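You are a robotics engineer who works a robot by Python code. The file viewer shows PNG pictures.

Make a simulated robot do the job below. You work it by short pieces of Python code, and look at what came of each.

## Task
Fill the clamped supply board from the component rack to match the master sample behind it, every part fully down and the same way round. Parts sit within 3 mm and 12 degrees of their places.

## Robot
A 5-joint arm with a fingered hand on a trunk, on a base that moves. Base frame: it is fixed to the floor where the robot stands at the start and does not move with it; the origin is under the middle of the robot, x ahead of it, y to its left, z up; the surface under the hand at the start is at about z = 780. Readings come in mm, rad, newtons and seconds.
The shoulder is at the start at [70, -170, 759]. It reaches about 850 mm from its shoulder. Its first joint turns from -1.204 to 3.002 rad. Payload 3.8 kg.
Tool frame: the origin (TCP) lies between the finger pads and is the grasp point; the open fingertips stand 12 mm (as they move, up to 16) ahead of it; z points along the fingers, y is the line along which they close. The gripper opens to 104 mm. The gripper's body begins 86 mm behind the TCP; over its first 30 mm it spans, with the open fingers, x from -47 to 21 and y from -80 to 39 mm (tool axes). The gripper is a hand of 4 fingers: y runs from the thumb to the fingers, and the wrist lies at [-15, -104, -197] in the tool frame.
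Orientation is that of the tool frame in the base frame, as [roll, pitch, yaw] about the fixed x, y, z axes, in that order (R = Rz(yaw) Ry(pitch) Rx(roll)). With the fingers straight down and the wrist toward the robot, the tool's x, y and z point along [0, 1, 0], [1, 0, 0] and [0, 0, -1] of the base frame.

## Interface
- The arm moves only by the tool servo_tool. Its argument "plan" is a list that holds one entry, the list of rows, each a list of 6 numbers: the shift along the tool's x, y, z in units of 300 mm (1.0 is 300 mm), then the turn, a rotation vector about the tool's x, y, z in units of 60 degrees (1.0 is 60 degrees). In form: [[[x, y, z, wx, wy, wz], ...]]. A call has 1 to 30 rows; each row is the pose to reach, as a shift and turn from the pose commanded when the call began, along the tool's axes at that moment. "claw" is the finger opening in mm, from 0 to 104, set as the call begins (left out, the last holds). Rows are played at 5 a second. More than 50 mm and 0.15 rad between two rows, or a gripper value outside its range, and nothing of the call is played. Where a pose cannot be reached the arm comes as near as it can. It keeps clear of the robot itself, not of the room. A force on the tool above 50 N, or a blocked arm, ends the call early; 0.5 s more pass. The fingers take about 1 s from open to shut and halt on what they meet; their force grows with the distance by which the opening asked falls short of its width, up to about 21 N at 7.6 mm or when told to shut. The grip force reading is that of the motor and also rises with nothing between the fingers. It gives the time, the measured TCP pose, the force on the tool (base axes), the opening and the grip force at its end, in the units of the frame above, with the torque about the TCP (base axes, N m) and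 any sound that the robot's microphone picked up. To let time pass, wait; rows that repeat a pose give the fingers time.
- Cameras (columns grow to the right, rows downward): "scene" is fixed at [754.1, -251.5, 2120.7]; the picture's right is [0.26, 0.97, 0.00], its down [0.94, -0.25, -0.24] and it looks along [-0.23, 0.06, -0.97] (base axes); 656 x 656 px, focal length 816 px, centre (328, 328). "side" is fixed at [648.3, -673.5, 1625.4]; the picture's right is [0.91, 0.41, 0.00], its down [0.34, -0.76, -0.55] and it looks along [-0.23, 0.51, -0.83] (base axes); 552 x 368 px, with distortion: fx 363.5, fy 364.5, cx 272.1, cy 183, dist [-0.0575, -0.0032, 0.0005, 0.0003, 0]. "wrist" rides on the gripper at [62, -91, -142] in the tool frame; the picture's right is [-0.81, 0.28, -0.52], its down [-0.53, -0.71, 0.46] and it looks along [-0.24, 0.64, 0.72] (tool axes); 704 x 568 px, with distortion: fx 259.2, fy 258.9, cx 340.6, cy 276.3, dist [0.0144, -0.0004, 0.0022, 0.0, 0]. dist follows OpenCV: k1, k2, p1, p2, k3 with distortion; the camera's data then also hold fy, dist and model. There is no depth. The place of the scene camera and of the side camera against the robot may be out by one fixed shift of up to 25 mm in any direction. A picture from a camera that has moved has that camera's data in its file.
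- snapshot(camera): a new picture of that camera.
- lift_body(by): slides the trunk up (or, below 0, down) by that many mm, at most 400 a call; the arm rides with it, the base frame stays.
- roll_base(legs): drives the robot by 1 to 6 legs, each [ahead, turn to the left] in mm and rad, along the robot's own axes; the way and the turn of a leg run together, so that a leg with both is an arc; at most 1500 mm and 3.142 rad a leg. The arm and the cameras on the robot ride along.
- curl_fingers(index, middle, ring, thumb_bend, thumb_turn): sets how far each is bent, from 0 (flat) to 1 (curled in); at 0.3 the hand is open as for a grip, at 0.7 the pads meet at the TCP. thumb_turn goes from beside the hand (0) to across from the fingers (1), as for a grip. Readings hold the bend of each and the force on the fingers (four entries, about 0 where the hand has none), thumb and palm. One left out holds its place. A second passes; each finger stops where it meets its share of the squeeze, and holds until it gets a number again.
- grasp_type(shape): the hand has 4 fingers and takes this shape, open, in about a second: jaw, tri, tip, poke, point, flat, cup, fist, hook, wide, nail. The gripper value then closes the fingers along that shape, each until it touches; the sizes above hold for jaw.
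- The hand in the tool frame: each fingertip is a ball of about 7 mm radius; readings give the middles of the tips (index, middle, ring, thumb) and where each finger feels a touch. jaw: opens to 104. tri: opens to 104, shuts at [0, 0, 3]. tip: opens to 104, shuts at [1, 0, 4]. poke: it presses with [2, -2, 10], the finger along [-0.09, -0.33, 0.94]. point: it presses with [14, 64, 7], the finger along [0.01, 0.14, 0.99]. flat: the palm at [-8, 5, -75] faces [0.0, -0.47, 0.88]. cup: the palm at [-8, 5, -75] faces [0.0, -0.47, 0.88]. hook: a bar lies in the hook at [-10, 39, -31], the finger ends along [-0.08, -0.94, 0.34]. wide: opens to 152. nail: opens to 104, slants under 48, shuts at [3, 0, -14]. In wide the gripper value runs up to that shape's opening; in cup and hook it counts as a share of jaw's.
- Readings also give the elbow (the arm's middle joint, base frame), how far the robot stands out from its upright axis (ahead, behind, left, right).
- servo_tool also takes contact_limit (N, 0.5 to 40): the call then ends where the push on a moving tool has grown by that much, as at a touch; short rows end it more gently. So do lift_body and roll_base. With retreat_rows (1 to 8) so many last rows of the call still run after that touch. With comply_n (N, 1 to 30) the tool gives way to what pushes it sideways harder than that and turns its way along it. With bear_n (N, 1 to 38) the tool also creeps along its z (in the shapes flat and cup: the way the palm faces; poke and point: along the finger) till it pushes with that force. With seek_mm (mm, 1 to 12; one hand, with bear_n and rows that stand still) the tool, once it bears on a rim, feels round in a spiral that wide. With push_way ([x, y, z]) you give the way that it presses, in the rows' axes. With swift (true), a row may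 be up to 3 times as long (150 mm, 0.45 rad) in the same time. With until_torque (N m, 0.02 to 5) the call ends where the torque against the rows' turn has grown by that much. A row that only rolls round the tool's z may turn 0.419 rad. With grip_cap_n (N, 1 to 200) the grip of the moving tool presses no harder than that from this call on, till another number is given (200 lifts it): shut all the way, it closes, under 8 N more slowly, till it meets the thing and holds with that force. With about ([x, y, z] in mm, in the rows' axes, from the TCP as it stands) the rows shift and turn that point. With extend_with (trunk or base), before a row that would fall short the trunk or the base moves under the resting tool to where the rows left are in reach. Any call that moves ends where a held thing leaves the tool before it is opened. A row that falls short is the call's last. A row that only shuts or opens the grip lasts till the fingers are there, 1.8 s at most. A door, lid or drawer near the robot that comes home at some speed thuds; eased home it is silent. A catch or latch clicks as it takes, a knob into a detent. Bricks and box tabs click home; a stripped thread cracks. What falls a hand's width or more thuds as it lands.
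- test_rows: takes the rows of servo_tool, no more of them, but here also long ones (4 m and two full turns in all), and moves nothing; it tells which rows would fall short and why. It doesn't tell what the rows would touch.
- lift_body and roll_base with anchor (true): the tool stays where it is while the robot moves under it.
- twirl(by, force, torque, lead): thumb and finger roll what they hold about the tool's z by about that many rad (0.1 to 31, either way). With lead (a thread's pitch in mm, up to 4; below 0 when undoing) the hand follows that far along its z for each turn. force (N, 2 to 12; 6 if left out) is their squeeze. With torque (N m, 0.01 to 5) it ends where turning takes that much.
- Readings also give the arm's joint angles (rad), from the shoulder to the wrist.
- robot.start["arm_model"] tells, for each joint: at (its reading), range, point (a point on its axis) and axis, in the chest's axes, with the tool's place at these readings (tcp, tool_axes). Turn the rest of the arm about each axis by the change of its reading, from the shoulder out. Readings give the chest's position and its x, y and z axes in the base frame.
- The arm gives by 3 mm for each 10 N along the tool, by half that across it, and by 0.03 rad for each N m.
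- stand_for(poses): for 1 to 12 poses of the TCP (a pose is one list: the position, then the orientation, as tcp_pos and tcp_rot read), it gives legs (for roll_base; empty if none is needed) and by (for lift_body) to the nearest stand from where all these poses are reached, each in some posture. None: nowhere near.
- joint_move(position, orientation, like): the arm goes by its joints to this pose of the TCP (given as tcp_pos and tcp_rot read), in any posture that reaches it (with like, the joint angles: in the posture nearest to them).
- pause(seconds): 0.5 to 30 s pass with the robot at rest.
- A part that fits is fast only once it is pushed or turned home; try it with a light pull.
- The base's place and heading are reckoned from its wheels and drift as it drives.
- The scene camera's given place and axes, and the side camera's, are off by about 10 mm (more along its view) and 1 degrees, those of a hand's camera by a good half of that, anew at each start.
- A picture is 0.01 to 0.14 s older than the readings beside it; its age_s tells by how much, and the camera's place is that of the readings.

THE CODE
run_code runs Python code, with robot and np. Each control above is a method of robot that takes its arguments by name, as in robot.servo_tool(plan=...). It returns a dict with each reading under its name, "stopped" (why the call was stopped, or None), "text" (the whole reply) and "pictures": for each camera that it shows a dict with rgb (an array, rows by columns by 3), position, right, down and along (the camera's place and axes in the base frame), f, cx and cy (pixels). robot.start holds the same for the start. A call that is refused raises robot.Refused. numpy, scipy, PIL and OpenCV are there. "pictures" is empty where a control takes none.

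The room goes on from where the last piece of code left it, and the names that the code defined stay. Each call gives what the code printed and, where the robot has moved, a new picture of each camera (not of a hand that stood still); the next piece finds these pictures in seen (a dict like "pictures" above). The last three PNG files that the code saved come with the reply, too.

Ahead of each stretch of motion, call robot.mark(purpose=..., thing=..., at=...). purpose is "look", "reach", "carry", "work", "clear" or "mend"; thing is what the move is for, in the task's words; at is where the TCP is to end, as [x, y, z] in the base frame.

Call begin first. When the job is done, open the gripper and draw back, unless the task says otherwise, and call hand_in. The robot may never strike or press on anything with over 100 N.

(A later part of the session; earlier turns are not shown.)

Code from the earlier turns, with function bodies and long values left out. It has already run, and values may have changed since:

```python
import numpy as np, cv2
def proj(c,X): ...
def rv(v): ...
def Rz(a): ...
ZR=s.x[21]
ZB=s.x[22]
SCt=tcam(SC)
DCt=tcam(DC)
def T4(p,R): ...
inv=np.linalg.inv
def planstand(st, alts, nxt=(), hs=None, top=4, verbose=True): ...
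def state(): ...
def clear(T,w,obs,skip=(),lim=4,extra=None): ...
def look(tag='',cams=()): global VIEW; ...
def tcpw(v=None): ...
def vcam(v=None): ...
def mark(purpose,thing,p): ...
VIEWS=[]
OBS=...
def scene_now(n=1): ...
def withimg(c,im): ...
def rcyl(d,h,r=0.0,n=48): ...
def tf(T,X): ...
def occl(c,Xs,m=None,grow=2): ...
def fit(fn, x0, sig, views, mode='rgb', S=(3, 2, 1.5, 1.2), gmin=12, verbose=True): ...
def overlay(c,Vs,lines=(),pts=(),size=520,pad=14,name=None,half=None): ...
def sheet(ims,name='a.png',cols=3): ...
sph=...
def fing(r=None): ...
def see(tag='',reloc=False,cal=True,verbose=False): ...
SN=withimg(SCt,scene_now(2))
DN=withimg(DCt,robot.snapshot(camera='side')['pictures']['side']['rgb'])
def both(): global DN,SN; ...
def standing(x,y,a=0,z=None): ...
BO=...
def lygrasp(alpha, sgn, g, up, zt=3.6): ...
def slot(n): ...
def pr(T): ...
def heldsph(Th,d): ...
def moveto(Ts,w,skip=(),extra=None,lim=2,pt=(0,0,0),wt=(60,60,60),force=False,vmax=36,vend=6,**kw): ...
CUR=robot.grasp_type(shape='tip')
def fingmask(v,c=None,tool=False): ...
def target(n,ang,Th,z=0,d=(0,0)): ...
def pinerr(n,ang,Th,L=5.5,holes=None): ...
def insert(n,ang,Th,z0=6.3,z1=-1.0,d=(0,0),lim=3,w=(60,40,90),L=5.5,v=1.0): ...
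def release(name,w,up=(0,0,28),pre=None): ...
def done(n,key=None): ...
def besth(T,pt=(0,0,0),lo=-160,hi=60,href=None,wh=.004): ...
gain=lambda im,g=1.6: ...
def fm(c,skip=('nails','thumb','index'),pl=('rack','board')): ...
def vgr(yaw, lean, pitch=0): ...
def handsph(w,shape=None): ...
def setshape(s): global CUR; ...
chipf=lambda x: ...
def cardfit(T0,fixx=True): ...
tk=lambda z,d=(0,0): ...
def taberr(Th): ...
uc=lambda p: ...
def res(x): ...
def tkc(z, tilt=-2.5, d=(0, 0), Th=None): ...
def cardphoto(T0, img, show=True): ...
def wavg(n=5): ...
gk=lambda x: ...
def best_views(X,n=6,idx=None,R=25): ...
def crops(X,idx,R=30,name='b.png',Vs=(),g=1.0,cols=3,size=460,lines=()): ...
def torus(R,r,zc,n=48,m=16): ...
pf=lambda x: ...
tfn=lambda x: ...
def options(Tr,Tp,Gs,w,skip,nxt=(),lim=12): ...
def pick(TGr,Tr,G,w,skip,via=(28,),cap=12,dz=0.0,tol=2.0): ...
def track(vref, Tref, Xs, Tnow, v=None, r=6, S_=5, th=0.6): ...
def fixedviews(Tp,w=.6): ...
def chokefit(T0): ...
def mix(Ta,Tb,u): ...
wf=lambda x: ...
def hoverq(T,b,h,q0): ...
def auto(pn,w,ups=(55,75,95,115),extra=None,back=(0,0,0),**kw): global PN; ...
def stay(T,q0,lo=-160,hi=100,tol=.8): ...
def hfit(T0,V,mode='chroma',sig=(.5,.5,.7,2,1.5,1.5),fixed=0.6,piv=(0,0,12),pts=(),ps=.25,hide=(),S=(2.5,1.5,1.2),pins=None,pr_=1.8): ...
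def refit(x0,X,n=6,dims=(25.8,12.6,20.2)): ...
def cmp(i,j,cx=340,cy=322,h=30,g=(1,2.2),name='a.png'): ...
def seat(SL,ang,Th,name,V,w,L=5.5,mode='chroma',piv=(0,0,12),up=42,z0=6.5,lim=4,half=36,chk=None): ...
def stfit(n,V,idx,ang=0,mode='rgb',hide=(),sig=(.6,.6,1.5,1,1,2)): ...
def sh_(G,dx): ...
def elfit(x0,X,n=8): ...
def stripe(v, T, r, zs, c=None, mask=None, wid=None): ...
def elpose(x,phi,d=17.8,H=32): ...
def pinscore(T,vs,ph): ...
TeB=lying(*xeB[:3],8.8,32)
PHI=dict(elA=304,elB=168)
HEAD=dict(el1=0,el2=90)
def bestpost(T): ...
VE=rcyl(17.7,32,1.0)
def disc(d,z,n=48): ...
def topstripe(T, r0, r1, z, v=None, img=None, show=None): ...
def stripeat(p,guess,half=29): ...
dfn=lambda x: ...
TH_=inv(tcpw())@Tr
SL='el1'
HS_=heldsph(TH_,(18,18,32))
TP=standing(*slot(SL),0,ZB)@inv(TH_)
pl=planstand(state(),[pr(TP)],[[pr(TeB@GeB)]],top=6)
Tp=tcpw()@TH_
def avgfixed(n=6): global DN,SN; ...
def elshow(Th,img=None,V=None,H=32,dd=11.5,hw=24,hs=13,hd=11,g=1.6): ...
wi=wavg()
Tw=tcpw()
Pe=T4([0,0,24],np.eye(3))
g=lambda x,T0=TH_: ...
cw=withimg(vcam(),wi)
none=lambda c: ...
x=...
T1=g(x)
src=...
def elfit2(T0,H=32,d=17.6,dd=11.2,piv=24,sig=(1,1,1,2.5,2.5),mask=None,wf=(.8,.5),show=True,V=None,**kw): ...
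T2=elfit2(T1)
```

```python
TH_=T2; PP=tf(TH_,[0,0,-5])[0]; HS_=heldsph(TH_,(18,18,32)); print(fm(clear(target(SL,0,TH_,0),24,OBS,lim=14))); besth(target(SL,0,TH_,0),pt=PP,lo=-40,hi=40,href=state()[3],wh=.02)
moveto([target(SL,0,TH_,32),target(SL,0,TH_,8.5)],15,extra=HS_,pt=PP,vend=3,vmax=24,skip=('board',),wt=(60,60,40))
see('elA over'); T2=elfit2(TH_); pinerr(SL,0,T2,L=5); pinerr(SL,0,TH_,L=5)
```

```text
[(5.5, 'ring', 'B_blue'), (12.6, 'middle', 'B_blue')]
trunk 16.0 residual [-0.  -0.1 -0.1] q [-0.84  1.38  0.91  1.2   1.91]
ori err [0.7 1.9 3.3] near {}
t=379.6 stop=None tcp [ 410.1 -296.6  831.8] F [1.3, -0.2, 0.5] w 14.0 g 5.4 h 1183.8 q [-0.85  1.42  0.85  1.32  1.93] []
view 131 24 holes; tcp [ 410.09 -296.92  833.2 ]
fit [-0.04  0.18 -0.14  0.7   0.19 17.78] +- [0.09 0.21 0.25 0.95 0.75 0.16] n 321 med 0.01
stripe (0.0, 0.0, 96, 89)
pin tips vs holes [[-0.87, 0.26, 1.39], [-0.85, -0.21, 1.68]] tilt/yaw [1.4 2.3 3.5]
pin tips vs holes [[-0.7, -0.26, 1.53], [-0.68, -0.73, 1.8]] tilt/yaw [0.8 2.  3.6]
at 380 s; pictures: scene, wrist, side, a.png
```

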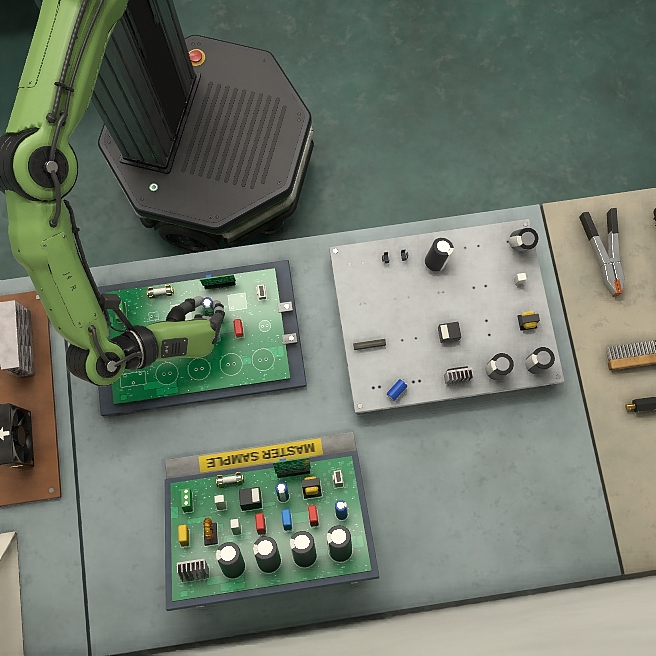

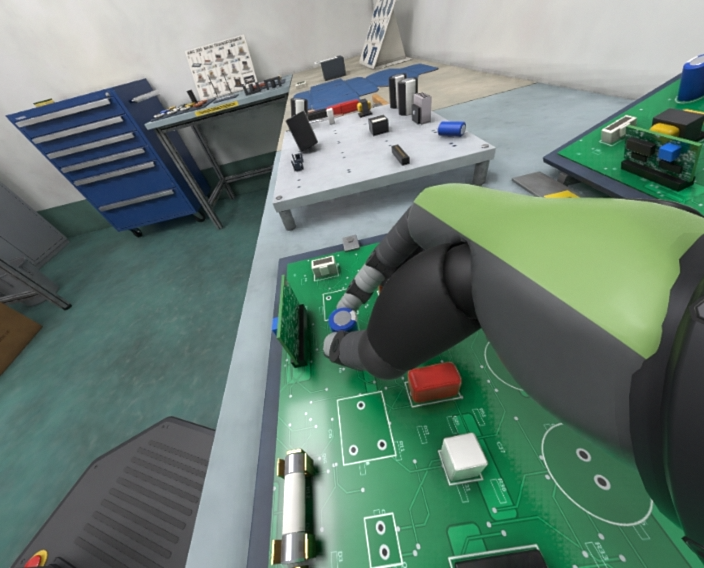

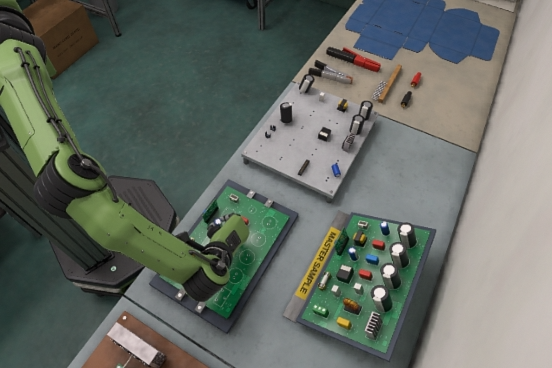

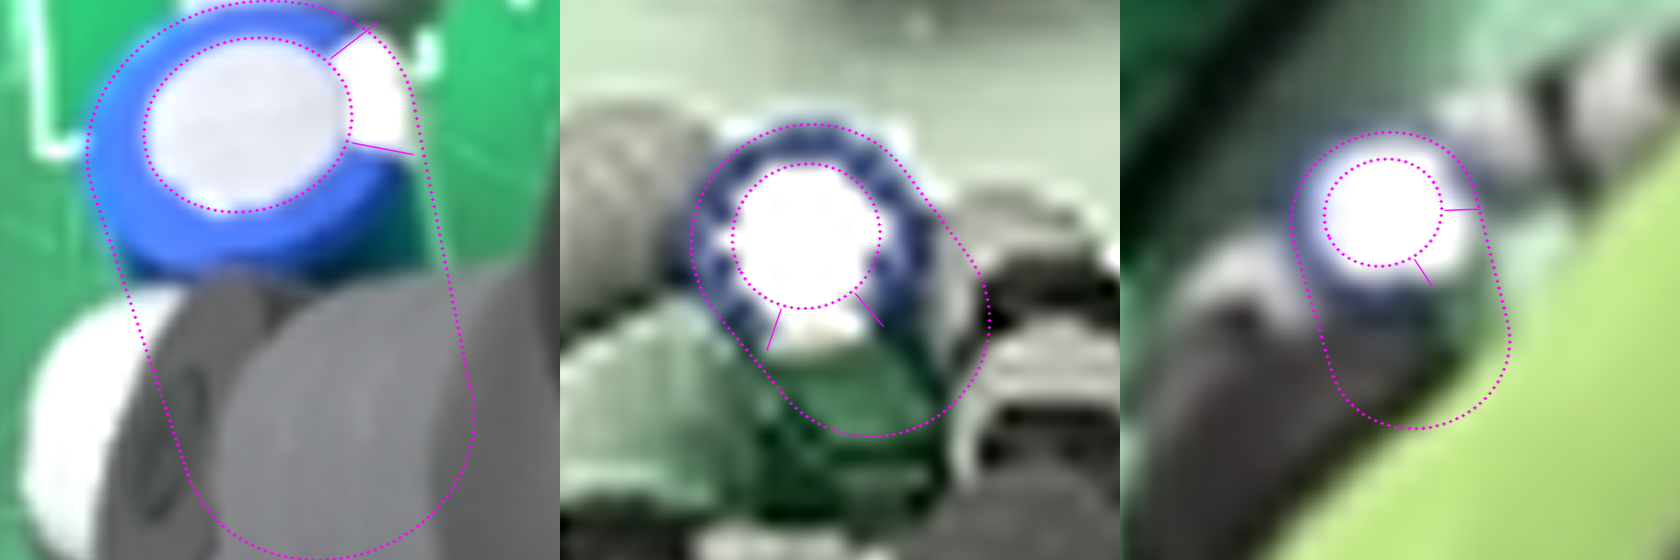

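```python
TH_=mix(TH_,T2,.5); mark('work','blue electrolytic capacitor',target(SL,0,TH_,0)[:3,3])
insert(SL,0,TH_,z0=6.2,L=5,z1=-2.5,lim=3,w=(60,60,40)); see('elA in'); T2=elfit2(TH_,sig=(1,1,2,3,3)); pinerr(SL,0,T2,L=0); pinerr(SL,0,TH_,L=0)
```

```text
t=382.7 stop=stopped in row 12: the force on the tool changed by as much as was asked; the commanded pose now lies on the row's line, as far along as the tool got tcp [ 409.6 -295.1  824.6] F [-0.2, 0.2, 1.0] w 13.6 g 9.0 h 1185.2 q [-0.85  1.41  0.87  1.28  1.93] [('stopped in row 12', "the force on the tool changed by as much as was asked; the commanded pose now lies on the row's line, as far along as the tool got")]
  ff [8.2, 0.0, 0.0, 0.0, 8.2, 0.0] tips [0.9, 10.3, 3.4] [1.3, -16.4, 3.3] touch [[1.0, 6.0, 2.7], None, None, [-0.6, -10.7, 1.9]] meanF None
view 132 25 holes; tcp [ 410.96 -295.66  825.81]
fit [-0.73 -0.34  0.72  1.25  0.41 17.58] +- [0.12 0.21 0.25 1.02 1.04 0.15] n 318 med 0.02
stripe (359.0, 0.0, 89, 92)
pin tips vs holes [[-0.32, 0.96, -0.18], [-0.32, 0.74, 0.07]] tilt/yaw [1.7 1.9 1.7]
pin tips vs holes [[0.57, 0.85, -0.9], [0.58, 0.56, -0.71]] tilt/yaw [0.5 1.5 2.2]
at 383 s; pictures: scene, wrist, side, a.png
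```

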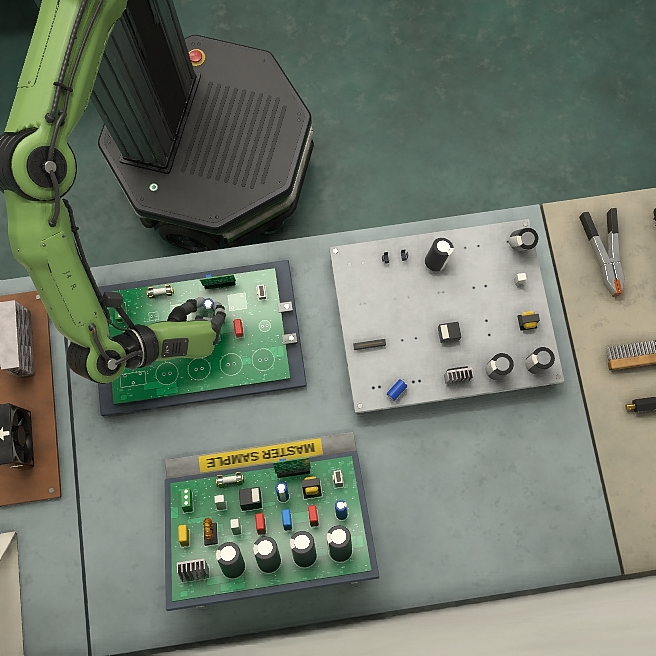

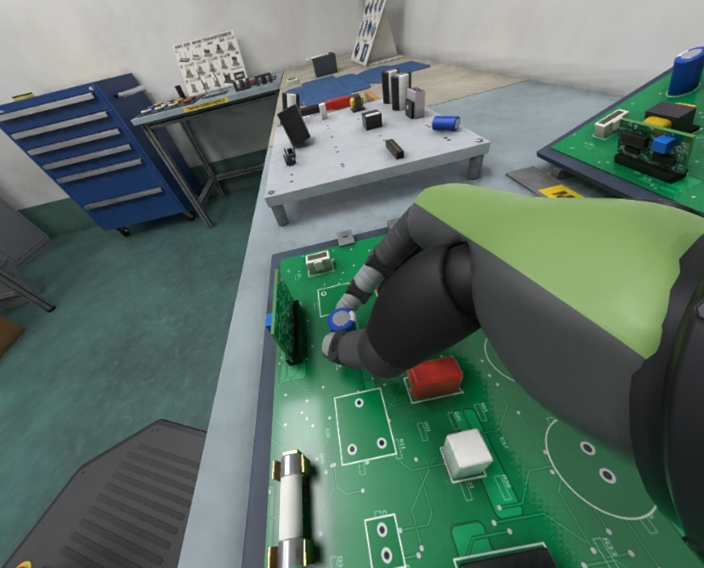

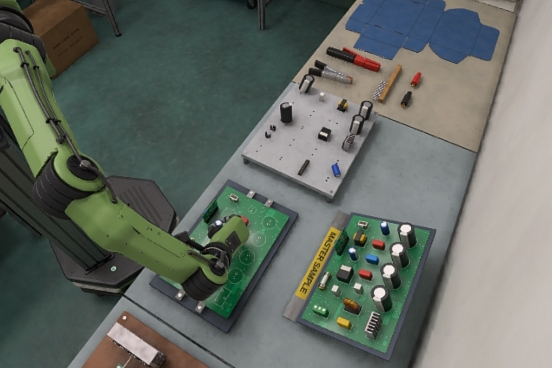

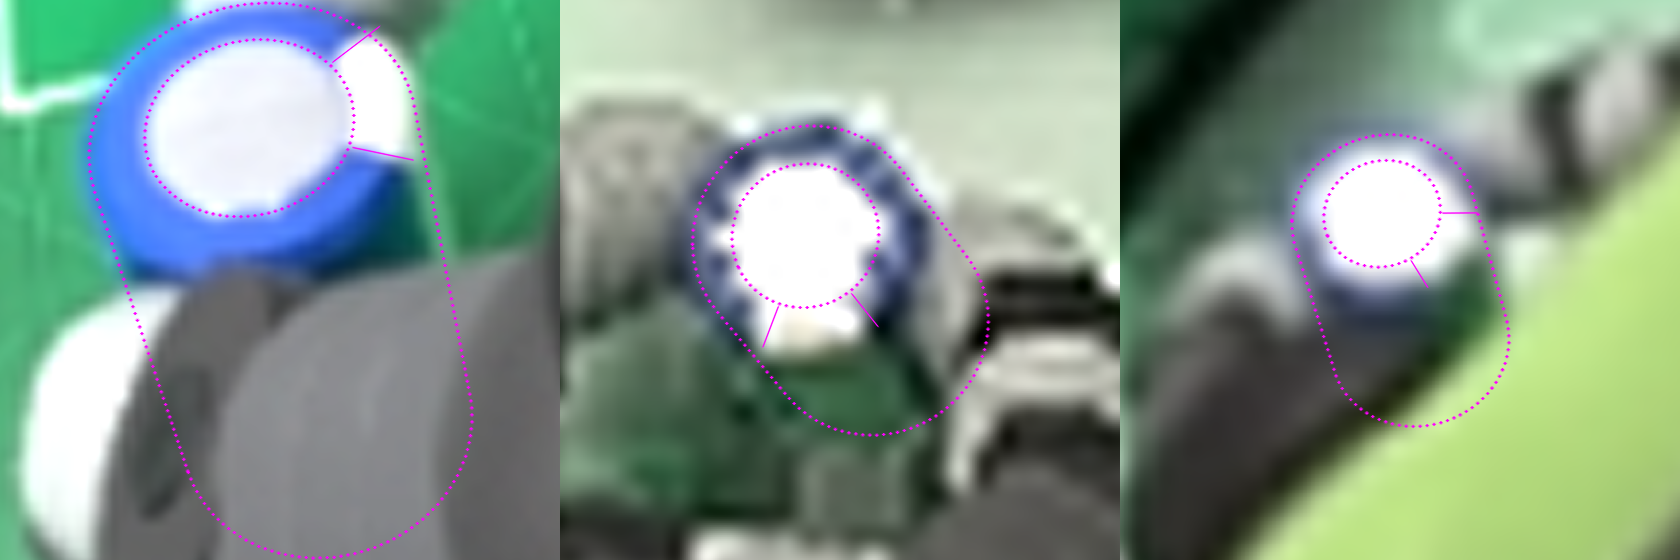

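```python
release('blue electrolytic capacitor',27,up=(0,0,42),pre=0.5); BO['el1']=('c',BO['el1'][1],np.array([18,18,32.])); BO['el2']=('c',BO['el2'][1],np.array([18,18,32.])); done(SL)
both(); T_=standing(*slot(SL),0,ZB); sheet([overlay(c,[tf(T_,VE)],half=h_,size=400) for c,h_ in((vcam(),30),(SN,13),(DN,11))])
TqB=standing(*slot('el2'),HEAD['el2']-PHI['elB'],ZB); RL=[(np.array([514,83,ZR+13]),vgr(y,l)) for y in(0,90,-90) for l in(-15,0,15)]
op=options(TeB,TqB,[(a,lygrasp(a,-1,24,.4)) for a in(28,33,38,44)],27,('elB',),[RL],lim=14)
for c,lab,G,p in op[:2]: print(lab,p['st'][:2].round(),np.degrees(p['st'][2]).round()); planstand(p['st'],[pr(TqB@G)],[RL],top=3)
```

```text
t=384.9 stop=None tcp [ 410.1 -296.3  867.5] F [-0.1, -0.7, 0.5] w 27.7 g 0.0 h 1187.5 q [-0.83  1.45  0.8   1.45  2.  ] []
view 133 27 holes; tcp [ 410.37 -296.    868.26]
28 c=11.46 leg 141,14 h 1188 [-0.77  1.42  0.63  0.82  2.27] [] [(3.1, 'thumb', 'B_red2'), (4.8, 'thumb', 'B_card'), (12.4, 'index', 'clampb')]
33 c=11.83 leg 224,-2 h 1188 [-0.75  1.53  1.04  0.66  2.23] [] [(4.2, 'thumb', 'B_red2'), (12.0, 'thumb', 'B_card'), (12.8, 'nails', 'B_red2')]
38 c=12.89 leg 107,6 h 1068 [-0.68  1.66  0.71  0.93  2.51] [] [(5.2, 'thumb', 'B_red2'), (12.7, 'nails', 'B_red2'), (13.9, 'index', 'clampb')]
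44 c=11.80 leg 253,2 h 1188 [-0.66  1.35  0.72  1.03  2.23] [] [(5.9, 'thumb', 'B_red2'), (12.5, 'nails', 'B_red2')]
28 [-173. -189.] 81.0
c=6.65 alt0 leg -356,-8.1 base -252,-536,73 h 1188 q [-0.18  0.99  1.56 -0.39 -0.17] k 2.3 kz 0.2 e 0.00 detour 497
c=7.12 alt0 leg -434,0.1 base -239,-617,81 h 1148 q [-0.19  1.12  1.58 -0.53  0.  ] k 2.2 kz 0.4 e 0.00 detour 447
c=7.23 alt0 leg -467,1.9 base -237,-652,83 h 1188 q [-0.04  0.94  1.41 -0.46 -0.21] k 1.6 kz 0.6 e 0.00 detour 457
44 [-118.  -88.] 70.0
c=6.90 alt0 leg -276,4.0 base -205,-350,74 h 1428 q [-0.35  0.73  0.95  0.29 -0.19] k 2.7 kz 1.5 e 0.00 detour 52
c=6.94 alt0 leg -72,-10.0 base -149,-153,60 h 1428 q [-0.57  0.75  1.03  0.52 -0.28] k 3.4 kz 2.7 e 0.00 detour 72
c=7.07 alt0 leg -186,-5.9 base -192,-259,64 h 1388 q [-0.52  0.84  1.21  0.25 -0.16] k 3.3 kz 2.2 e 0.00 detour 116
at 385 s; pictures: scene, wrist, side, a.png
```

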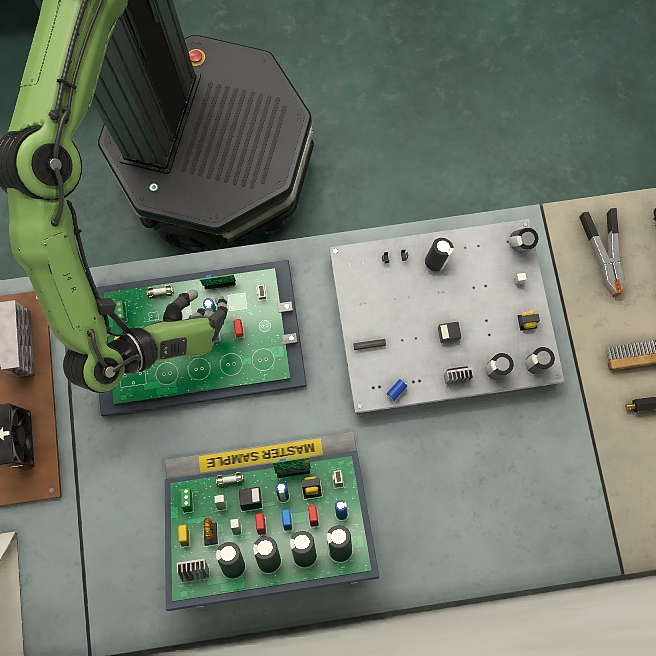

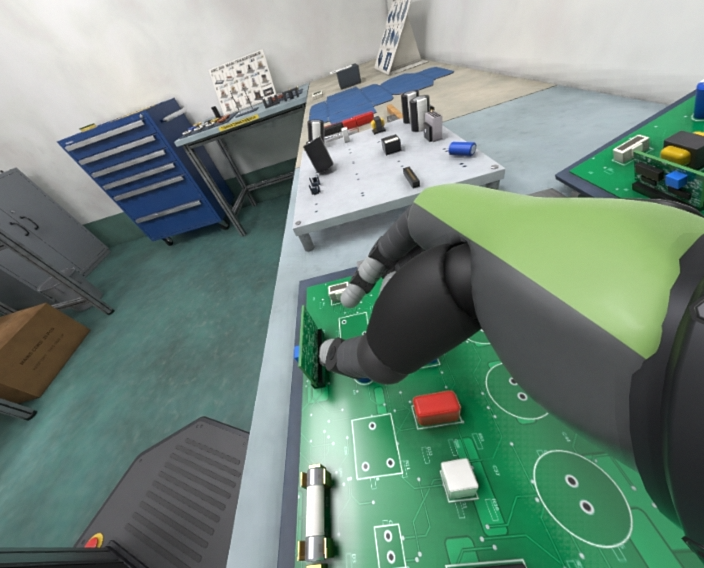

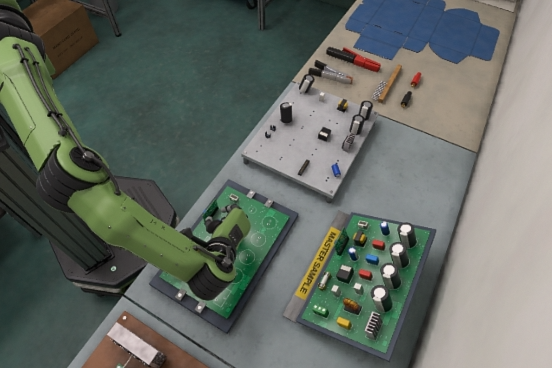

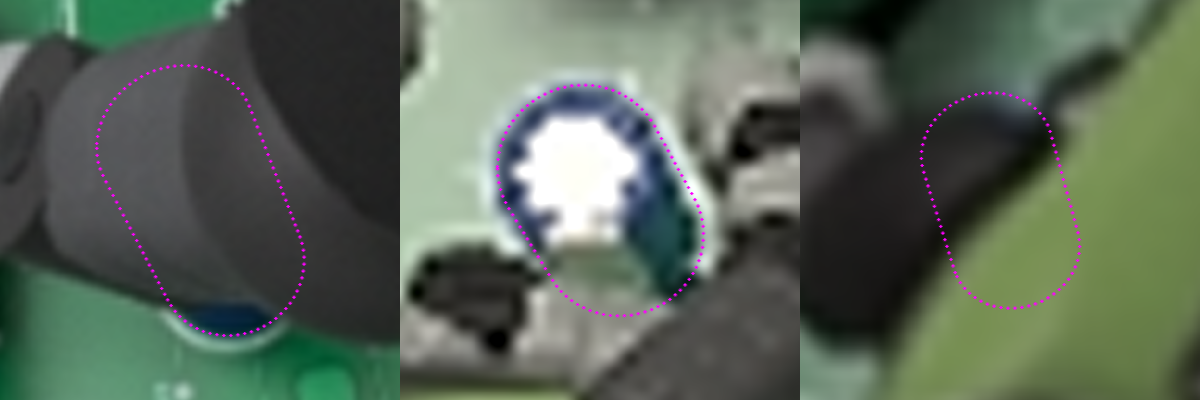

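```python
import time
import re
SRC={}
for i in range(1,8):
    t=open(f'lib{i}.py').read()
    for m in re.finditer(r'^def (\w+)\(.*?(?=^\S|\Z)',t,flags=re.S|re.M):
        pass
    lines=t.split('\n'); k=0
    while k<len(lines):
        m=re.match(r'def (\w+)\(',lines[k])
        if m:
            j=k+1
            while j<len(lines) and (lines[j].startswith(' ') or lines[j]==''): j+=1
            SRC[m.group(1)]='\n'.join(lines[k:j]); k=j
        else: k+=1
def src(*ns):
    for n in ns: print(SRC.get(n,'# no '+n))
src('pick','grip','descend','insert','seat','release','done','target','pinerr','moveto')
```

```text
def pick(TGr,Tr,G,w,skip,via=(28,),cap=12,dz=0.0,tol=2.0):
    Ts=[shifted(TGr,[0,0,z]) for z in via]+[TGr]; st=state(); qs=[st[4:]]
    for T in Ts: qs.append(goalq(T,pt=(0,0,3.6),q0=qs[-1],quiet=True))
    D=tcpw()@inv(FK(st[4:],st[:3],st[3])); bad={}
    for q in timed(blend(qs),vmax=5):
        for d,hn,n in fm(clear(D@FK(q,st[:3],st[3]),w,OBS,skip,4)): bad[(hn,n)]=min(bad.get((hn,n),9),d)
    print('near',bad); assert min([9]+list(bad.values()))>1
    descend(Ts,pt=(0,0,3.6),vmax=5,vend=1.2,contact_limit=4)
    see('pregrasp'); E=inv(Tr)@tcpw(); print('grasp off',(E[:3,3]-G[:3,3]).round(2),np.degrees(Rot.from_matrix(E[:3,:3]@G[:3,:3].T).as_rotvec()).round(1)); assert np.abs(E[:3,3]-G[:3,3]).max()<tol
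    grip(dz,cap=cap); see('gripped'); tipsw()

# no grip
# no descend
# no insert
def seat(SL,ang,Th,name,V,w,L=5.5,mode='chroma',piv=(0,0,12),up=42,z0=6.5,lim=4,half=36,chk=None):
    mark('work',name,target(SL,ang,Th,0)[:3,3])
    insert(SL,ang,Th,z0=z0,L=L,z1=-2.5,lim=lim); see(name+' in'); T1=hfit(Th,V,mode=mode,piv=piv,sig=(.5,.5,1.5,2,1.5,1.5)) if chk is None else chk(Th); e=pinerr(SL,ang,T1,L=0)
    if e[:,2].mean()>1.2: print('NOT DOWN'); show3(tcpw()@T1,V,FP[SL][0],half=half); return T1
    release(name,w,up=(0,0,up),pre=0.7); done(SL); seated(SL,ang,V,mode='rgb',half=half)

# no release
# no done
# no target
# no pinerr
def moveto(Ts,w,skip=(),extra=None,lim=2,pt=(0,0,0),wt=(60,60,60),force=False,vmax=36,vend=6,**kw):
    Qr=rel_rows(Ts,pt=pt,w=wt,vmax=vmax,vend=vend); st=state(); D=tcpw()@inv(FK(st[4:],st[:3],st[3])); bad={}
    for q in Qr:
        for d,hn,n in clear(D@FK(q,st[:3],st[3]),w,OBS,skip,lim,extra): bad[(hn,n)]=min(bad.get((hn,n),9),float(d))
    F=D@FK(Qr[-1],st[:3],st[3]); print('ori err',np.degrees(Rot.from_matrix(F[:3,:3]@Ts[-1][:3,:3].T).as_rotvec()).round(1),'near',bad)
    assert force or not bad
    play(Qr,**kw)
at 385 s; pictures: none, as the robot has not moved
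```

```python
src('options','planstand','auto','stay','lygrasp','grasp','vgr','lying','standing')
```

```text
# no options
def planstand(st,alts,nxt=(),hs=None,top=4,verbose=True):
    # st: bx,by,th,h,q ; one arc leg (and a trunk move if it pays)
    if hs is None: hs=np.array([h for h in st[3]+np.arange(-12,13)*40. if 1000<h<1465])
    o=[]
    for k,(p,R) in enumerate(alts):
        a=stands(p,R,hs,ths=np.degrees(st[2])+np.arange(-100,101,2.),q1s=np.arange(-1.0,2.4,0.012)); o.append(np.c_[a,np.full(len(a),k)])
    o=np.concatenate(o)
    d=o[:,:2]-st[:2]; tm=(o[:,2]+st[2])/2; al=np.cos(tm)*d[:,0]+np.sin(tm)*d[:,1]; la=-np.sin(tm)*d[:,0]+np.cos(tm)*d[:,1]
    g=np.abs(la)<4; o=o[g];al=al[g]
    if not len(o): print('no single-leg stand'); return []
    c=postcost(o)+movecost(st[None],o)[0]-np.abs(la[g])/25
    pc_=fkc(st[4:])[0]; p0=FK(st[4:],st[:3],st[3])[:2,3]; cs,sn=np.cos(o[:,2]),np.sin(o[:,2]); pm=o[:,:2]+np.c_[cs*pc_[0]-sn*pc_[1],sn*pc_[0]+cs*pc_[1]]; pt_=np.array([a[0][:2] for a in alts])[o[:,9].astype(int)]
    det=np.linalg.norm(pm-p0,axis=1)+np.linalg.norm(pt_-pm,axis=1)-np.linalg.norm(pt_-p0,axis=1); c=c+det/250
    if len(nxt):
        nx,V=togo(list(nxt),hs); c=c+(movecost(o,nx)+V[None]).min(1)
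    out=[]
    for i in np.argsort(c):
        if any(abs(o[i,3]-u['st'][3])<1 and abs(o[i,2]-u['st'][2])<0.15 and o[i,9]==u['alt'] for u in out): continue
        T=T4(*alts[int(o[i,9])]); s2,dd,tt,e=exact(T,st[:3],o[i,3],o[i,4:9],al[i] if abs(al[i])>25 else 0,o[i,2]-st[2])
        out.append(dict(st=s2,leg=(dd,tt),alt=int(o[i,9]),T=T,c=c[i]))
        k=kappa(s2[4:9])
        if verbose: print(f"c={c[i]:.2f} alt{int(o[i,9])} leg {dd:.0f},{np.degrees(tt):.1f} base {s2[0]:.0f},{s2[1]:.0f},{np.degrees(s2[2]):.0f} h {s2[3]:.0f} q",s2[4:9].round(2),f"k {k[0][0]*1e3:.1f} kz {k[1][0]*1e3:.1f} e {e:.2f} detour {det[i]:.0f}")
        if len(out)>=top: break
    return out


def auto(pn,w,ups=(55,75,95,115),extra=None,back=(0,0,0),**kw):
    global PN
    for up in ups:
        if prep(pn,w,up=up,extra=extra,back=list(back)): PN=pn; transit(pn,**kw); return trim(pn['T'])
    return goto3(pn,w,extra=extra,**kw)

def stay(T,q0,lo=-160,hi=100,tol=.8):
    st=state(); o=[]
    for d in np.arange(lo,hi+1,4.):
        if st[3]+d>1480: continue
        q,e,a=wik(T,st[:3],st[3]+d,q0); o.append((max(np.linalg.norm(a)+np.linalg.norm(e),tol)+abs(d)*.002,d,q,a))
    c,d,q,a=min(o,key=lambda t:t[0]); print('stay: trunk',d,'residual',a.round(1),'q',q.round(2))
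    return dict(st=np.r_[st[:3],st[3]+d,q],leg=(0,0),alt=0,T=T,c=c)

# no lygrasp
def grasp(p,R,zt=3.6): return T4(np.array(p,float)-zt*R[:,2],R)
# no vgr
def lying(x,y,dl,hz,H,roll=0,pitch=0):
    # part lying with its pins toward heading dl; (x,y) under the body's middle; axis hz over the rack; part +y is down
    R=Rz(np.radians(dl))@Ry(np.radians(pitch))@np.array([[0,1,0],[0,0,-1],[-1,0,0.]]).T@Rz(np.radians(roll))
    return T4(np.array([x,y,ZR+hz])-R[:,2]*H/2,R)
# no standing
at 385 s; pictures: none, as the robot has not moved
```

```python
src('hfit','elfit2','elshow','stripe','topstripe','stripeat','see','both','crops','best_views','stfit','seated')
```

```text
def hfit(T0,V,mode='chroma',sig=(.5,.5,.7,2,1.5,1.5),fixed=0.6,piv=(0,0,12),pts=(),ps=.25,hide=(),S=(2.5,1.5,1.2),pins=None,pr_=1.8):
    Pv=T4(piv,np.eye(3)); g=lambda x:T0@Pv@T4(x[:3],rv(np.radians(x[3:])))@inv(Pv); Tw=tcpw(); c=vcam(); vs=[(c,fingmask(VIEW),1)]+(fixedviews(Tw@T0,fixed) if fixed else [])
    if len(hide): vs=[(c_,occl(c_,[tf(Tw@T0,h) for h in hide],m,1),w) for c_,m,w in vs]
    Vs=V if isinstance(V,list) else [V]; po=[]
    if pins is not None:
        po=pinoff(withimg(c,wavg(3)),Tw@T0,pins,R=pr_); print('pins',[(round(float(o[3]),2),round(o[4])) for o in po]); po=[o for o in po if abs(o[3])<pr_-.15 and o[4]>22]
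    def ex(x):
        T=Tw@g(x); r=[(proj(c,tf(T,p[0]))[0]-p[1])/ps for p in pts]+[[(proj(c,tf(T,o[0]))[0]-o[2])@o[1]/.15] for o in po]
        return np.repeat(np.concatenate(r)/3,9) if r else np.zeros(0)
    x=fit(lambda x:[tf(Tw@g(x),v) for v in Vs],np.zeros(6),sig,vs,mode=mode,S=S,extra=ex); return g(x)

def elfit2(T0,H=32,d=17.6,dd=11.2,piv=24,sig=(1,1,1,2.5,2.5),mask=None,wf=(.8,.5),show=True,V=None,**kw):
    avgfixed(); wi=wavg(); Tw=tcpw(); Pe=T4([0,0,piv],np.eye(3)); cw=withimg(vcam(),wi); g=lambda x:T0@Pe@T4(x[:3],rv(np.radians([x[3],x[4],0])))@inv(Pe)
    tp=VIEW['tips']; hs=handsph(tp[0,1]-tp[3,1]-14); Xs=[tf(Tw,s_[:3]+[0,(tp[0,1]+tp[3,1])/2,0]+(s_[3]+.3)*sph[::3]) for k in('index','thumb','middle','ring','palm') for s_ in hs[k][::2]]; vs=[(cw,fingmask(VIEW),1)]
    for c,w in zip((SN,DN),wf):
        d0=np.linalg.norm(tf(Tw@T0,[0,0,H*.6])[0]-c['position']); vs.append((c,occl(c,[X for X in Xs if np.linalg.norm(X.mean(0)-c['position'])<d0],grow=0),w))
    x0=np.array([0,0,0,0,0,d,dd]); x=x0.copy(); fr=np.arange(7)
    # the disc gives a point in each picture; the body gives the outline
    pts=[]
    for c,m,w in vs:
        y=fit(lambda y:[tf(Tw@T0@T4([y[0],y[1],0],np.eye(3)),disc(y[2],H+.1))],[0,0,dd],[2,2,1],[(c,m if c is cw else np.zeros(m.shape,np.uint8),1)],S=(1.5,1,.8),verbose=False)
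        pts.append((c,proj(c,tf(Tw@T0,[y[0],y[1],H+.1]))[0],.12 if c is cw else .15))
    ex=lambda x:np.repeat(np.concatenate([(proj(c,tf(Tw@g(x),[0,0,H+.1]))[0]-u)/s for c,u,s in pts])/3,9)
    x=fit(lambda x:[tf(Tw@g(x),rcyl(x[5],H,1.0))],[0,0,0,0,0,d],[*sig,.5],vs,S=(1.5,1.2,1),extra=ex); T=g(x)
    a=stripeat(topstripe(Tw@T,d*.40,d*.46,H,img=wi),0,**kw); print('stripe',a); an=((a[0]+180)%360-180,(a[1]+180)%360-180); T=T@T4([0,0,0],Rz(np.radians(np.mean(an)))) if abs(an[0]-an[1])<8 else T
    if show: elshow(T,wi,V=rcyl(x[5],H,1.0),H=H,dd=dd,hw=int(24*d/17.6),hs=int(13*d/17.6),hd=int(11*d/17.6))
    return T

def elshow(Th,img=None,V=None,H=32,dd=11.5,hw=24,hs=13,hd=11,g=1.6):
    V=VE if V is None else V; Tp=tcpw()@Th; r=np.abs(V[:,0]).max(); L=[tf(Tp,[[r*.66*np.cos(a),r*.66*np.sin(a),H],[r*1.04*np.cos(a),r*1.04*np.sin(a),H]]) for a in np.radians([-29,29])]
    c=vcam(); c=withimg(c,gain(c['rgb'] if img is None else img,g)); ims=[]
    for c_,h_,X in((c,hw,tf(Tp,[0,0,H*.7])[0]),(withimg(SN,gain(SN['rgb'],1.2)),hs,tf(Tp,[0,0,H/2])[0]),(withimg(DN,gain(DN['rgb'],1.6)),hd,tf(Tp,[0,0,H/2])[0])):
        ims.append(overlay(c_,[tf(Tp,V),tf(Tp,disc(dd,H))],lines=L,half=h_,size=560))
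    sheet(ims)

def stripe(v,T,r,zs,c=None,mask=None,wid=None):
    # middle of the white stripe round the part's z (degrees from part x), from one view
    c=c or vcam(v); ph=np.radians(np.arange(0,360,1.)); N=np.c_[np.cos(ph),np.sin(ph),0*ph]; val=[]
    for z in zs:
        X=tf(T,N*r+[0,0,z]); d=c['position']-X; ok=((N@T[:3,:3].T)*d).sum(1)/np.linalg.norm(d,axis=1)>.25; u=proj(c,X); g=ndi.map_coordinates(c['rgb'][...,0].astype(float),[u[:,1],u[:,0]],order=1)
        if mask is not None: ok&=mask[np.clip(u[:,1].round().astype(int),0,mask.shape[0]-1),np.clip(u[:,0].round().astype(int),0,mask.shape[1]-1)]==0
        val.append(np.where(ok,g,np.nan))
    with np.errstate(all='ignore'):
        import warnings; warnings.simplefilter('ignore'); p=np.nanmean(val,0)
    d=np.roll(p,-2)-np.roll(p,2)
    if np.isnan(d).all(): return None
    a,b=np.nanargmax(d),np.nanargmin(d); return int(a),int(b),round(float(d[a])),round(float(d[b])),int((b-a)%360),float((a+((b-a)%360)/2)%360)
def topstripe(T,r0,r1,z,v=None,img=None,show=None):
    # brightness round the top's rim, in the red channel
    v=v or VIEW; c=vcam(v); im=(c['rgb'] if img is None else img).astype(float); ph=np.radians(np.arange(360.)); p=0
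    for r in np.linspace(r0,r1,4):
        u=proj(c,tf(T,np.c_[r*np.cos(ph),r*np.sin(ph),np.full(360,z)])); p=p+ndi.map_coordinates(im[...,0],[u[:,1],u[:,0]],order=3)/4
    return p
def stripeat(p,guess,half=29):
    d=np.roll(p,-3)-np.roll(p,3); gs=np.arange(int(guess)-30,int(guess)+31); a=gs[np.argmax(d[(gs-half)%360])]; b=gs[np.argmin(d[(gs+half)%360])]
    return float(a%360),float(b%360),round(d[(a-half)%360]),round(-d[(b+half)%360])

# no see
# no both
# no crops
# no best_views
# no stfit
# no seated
at 385 s; pictures: none, as the robot has not moved
```

```python
avgfixed()
from PIL import Image
Image.fromarray(gain(SN['rgb'],1.1).astype(np.uint8)).resize((1312,1312),Image.BICUBIC).crop((200,200,1312,900)).save('a.png')
Image.fromarray(gain(DN['rgb'],1.4).astype(np.uint8)).resize((1104,736),Image.BICUBIC).save('b.png')
Image.fromarray(VIEW['c']['rgb']).save('c.png')
print(state().round(2)); print(op[1][2].round(2)); print(VIEW.keys()); print(RL if len(str(RL))<1500 else len(RL))
```

```text
[-211.24 -323.74    1.17 1187.5    -0.83    1.45    0.8     1.45    2.  ]
[[-0.   -1.    0.    0.  ]
 [-0.69  0.    0.72 -2.99]
 [-0.72  0.   -0.69 26.5 ]
 [ 0.    0.    0.    1.  ]]
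dict_keys(['tag', 'c', 'To', 'station', 'tips', 'w', 'q', 'st', 'Two', 'i', 'obs', 'E'])
[(array([514.   ,  83.   , 839.483]), array([[ 0.   ,  1.   ,  0.   ],
       [ 0.966,  0.   ,  0.259],
       [ 0.259,  0.   , -0.966]])), (array([514.   ,  83.   , 839.483]), array([[ 0.,  1.,  0.],
       [ 1.,  0.,  0.],
       [ 0.,  0., -1.]])), (array([514.   ,  83.   , 839.483]), array([[ 0.   ,  1.   ,  0.   ],
       [ 0.966,  0.   , -0.259],
       [-0.259,  0.   , -0.966]])), (array([514.   ,  83.   , 839.483]), array([[-0.966,  0.   , -0.259],
       [ 0.   ,  1.   ,  0.   ],
       [ 0.259,  0.   , -0.966]])), (array([514.   ,  83.   , 839.483]), array([[-1.,  0.,  0.],
       [ 0.,  1.,  0.],
       [ 0.,  0., -1.]])), (array([514.   ,  83.   , 839.483]), array([[-0.966,  0.   ,  0.259],
       [ 0.   ,  1.   , -0.   ],
       [-0.259,  0.   , -0.966]])), (array([514.   ,  83.   , 839.483]), array([[ 0.966,  0.   ,  0.259],
       [ 0.   , -1.   ,  0.   ],
       [ 0.259,  0.   , -0.966]])), (array([514.   ,  83.   , 839.483]), array([[ 1.,  0.,  0.],
       [ 0., -1.,  0.],
       [ 0.,  0., -1.]])), (array([514.   ,  83.   , 839.483]), array([[ 0.966,  0.   , -0.259],
       [ 0.   , -1.   , -0.   ],
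       [-0.259,  0.   , -0.966]]))]
at 385 s; pictures: a.png, b.png, c.png
```

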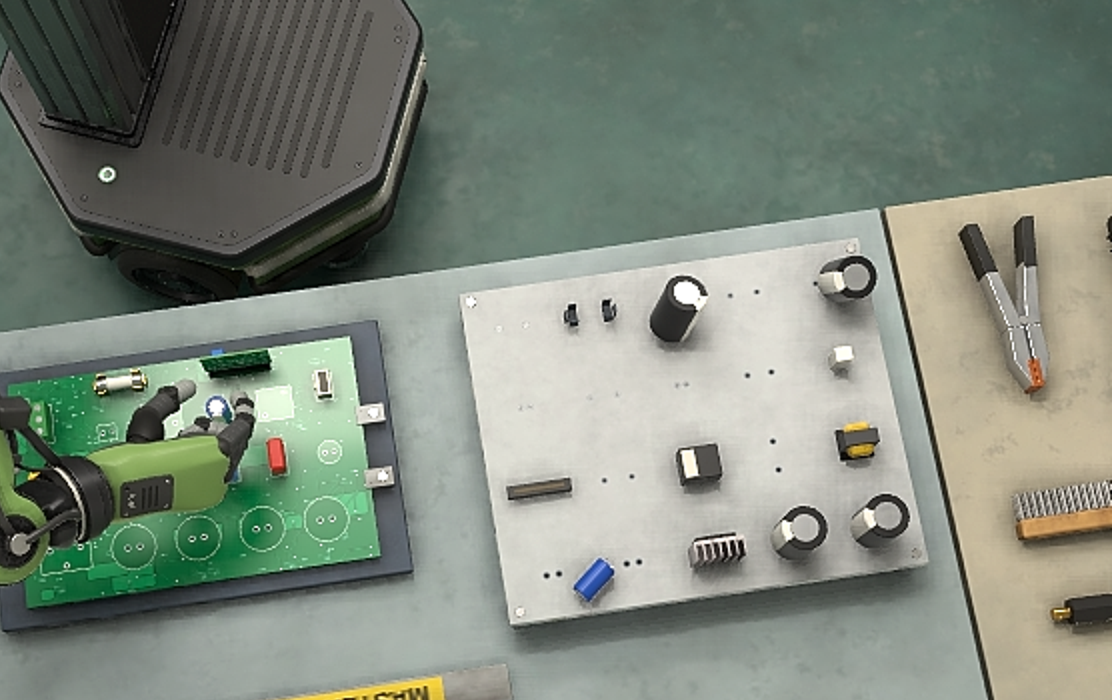

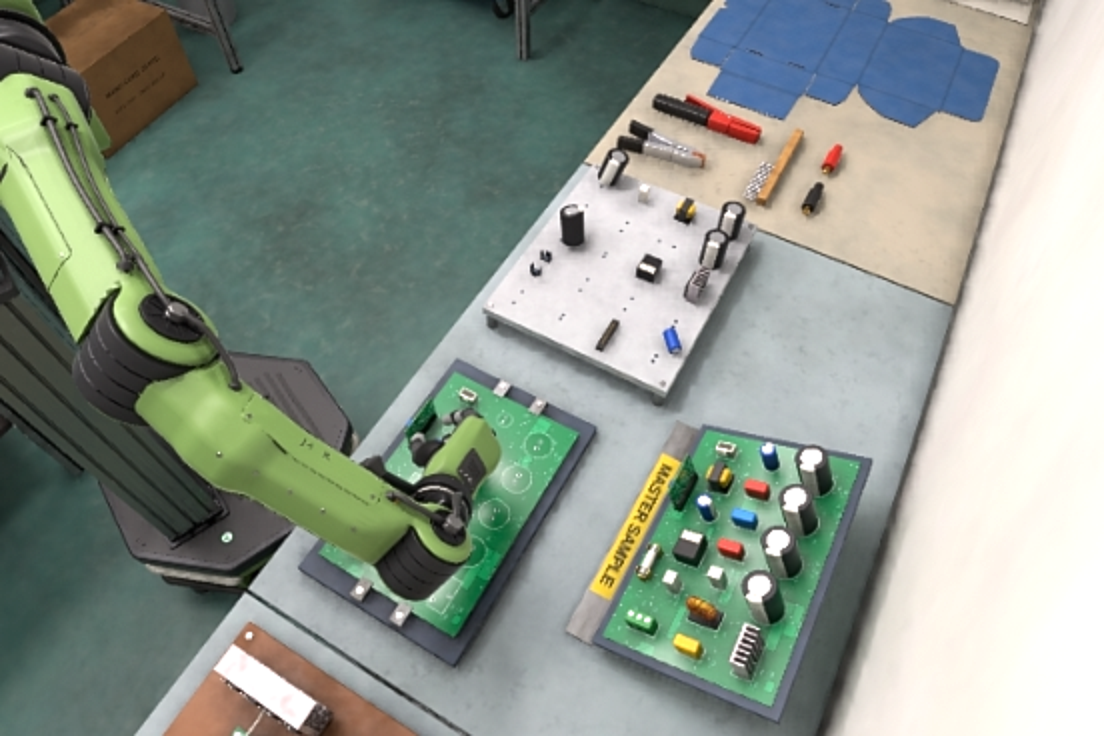

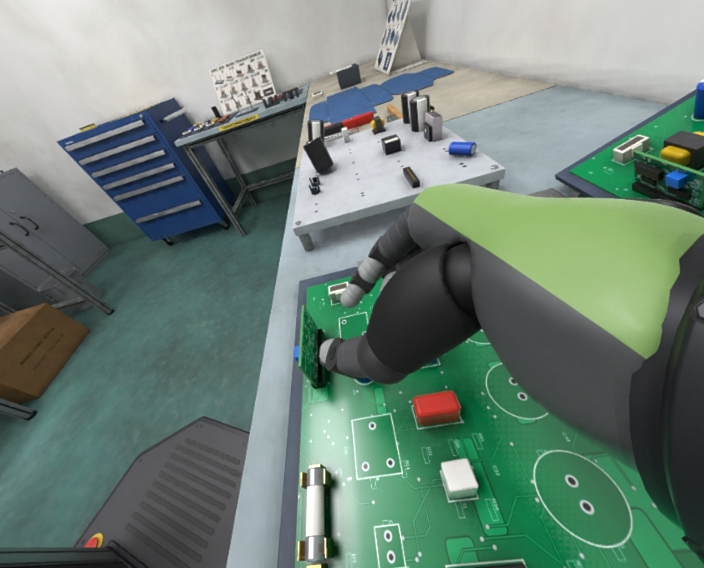

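```python
src('prep','transit','trim','goto3','swing','push','mix','heldsph','clear','fm')
import dis
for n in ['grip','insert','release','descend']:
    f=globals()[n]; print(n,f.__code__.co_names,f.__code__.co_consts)
```

```text
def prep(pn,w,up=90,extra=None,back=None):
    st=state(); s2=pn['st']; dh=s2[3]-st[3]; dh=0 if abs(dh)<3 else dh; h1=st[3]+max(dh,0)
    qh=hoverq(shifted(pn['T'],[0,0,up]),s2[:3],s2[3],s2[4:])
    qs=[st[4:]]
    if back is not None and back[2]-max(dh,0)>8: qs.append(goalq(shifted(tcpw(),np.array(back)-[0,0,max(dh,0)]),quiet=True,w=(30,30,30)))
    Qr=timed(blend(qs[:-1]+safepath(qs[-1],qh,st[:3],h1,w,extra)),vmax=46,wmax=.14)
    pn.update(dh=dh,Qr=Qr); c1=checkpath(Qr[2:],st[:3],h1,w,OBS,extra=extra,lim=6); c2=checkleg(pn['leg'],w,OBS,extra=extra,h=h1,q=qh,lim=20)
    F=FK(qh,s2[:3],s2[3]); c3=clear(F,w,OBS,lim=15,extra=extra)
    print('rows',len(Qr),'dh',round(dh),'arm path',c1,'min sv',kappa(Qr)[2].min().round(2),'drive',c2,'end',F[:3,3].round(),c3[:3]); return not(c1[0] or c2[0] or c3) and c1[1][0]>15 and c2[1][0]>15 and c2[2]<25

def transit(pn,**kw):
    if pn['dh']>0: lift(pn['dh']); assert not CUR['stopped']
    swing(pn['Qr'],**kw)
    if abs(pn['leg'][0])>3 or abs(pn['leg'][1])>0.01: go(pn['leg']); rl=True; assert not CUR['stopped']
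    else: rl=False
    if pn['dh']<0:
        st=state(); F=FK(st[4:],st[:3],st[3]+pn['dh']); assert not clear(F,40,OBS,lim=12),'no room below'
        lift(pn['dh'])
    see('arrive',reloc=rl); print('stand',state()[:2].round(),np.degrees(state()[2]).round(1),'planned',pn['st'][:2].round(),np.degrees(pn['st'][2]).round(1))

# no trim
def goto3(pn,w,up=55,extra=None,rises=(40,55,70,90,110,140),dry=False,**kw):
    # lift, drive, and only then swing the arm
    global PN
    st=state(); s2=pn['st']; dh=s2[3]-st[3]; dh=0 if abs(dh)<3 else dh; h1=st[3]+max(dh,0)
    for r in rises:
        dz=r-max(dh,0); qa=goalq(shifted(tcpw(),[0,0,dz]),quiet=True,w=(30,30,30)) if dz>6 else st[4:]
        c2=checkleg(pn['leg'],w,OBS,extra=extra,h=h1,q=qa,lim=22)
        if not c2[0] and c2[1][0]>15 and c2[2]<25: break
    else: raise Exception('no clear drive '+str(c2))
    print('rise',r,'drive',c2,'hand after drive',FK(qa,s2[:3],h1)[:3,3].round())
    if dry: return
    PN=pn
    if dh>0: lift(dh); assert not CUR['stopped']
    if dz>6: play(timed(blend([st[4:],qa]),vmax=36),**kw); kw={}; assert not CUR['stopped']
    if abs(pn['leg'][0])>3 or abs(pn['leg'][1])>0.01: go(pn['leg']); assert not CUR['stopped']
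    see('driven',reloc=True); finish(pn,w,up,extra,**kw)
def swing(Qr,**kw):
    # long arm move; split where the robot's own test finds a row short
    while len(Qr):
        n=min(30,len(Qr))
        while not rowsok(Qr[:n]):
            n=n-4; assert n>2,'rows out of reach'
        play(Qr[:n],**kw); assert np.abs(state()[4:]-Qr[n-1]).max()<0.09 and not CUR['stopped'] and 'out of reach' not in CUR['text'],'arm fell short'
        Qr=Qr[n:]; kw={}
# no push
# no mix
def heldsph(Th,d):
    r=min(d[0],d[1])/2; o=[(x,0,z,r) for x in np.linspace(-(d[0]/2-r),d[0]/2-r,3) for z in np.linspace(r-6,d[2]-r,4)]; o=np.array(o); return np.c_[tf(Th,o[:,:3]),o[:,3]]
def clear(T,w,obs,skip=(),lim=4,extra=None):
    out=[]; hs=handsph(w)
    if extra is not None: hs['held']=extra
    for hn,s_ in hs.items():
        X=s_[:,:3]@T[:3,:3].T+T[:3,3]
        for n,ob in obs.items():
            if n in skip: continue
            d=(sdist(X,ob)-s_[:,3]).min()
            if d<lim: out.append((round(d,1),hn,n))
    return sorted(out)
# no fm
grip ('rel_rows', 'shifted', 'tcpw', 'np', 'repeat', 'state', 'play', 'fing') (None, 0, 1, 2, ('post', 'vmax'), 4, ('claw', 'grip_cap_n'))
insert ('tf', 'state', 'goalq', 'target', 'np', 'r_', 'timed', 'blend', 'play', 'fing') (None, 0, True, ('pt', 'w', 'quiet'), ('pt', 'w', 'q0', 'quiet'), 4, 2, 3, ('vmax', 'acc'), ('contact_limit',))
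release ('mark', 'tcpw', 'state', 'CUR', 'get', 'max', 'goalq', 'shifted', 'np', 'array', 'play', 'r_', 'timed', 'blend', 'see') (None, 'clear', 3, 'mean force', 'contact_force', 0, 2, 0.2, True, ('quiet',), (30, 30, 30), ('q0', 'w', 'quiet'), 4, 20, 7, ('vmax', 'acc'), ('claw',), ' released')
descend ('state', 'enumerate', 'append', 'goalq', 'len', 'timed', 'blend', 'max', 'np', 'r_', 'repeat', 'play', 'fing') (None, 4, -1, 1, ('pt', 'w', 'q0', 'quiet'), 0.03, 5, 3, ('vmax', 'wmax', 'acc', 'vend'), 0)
at 385 s; pictures: none, as the robot has not moved
```

```python
GeB=op[1][2]; pn=op[1][3]; TGe=TeB@GeB
print(np.abs(TGe-pn['T']).max())
mark('reach','small electrolytic capacitor',TGe[:3,3])
auto(pn,27,claw=27)
```

```text
0.0
rows 7 dh 0 arm path ({}, (123, 'neighbour')) min sv 0.59 drive ({}, (119, 'm_card'), -118) end [602. -24. 893.] []
t=386.7 stop=None tcp [ 510.8 -286.1  894. ] F [0.1, 0.1, 0.2] w 27.7 g 0.0 h 1187.7 q [-0.66  1.43  0.62  1.24  2.31] []
t=388.9 stop=None tcp [598.3 -27.9 893. ] F [-0.2, -0.5, 0.5] w 27.7 g 0.1 h 1187.0 q [-0.66  1.43  0.62  1.24  2.31] []
base [-122.  -97.] 69.64
relocate score 10.7/15 shift [-0.75 -4.75] deg -0.25
view 134 12 holes; tcp [599.52 -21.51 892.87]
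stand [-121.  -94.] 69.8 planned [-118.  -88.] 69.6
residual [-0.1 -0.3 -0.4]
at 389 s; pictures: scene, wrist, side
```

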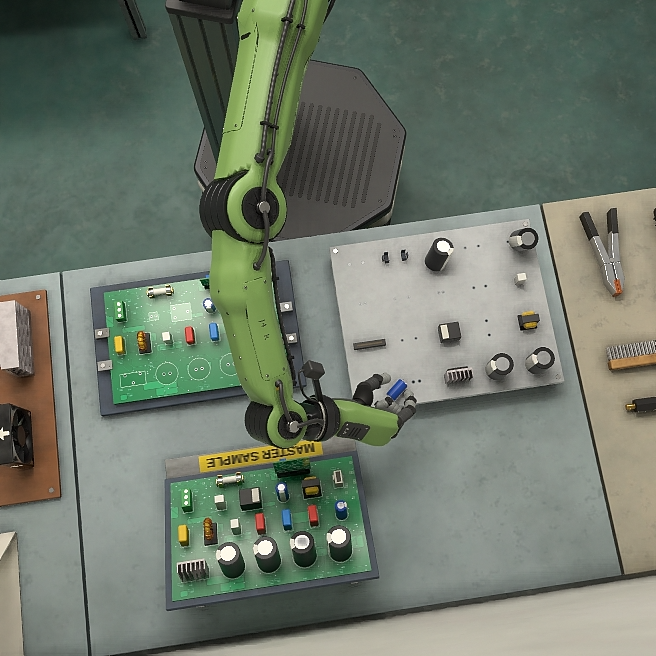

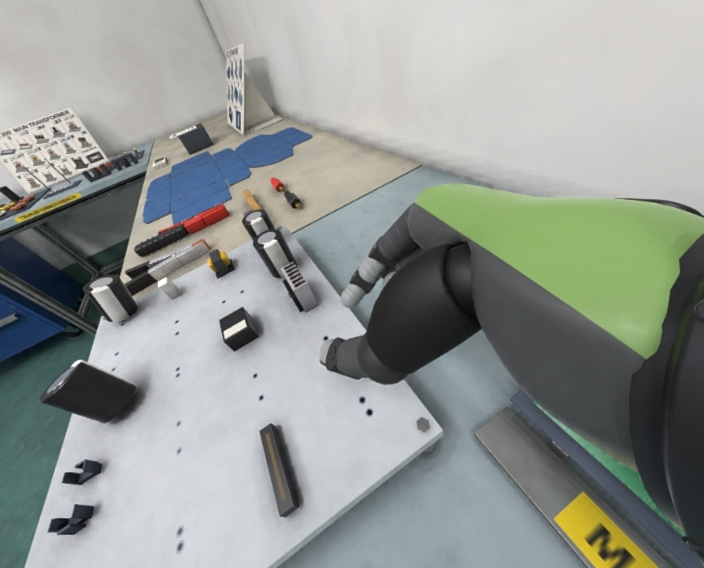

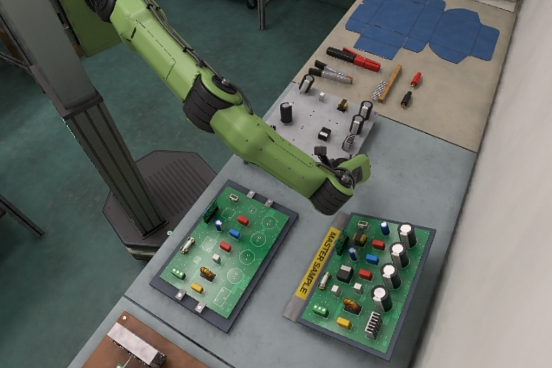

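```python
avgfixed()
Vb=tf(TeB,VE)
c=vcam(VIEWS[[v['i'] for v in VIEWS].index(133)])
sheet([overlay(SN,[Vb],half=22),overlay(c,[Vb],half=26),overlay(vcam(),[Vb],half=50)])
```

```text
at 389 s; pictures: a.png
```

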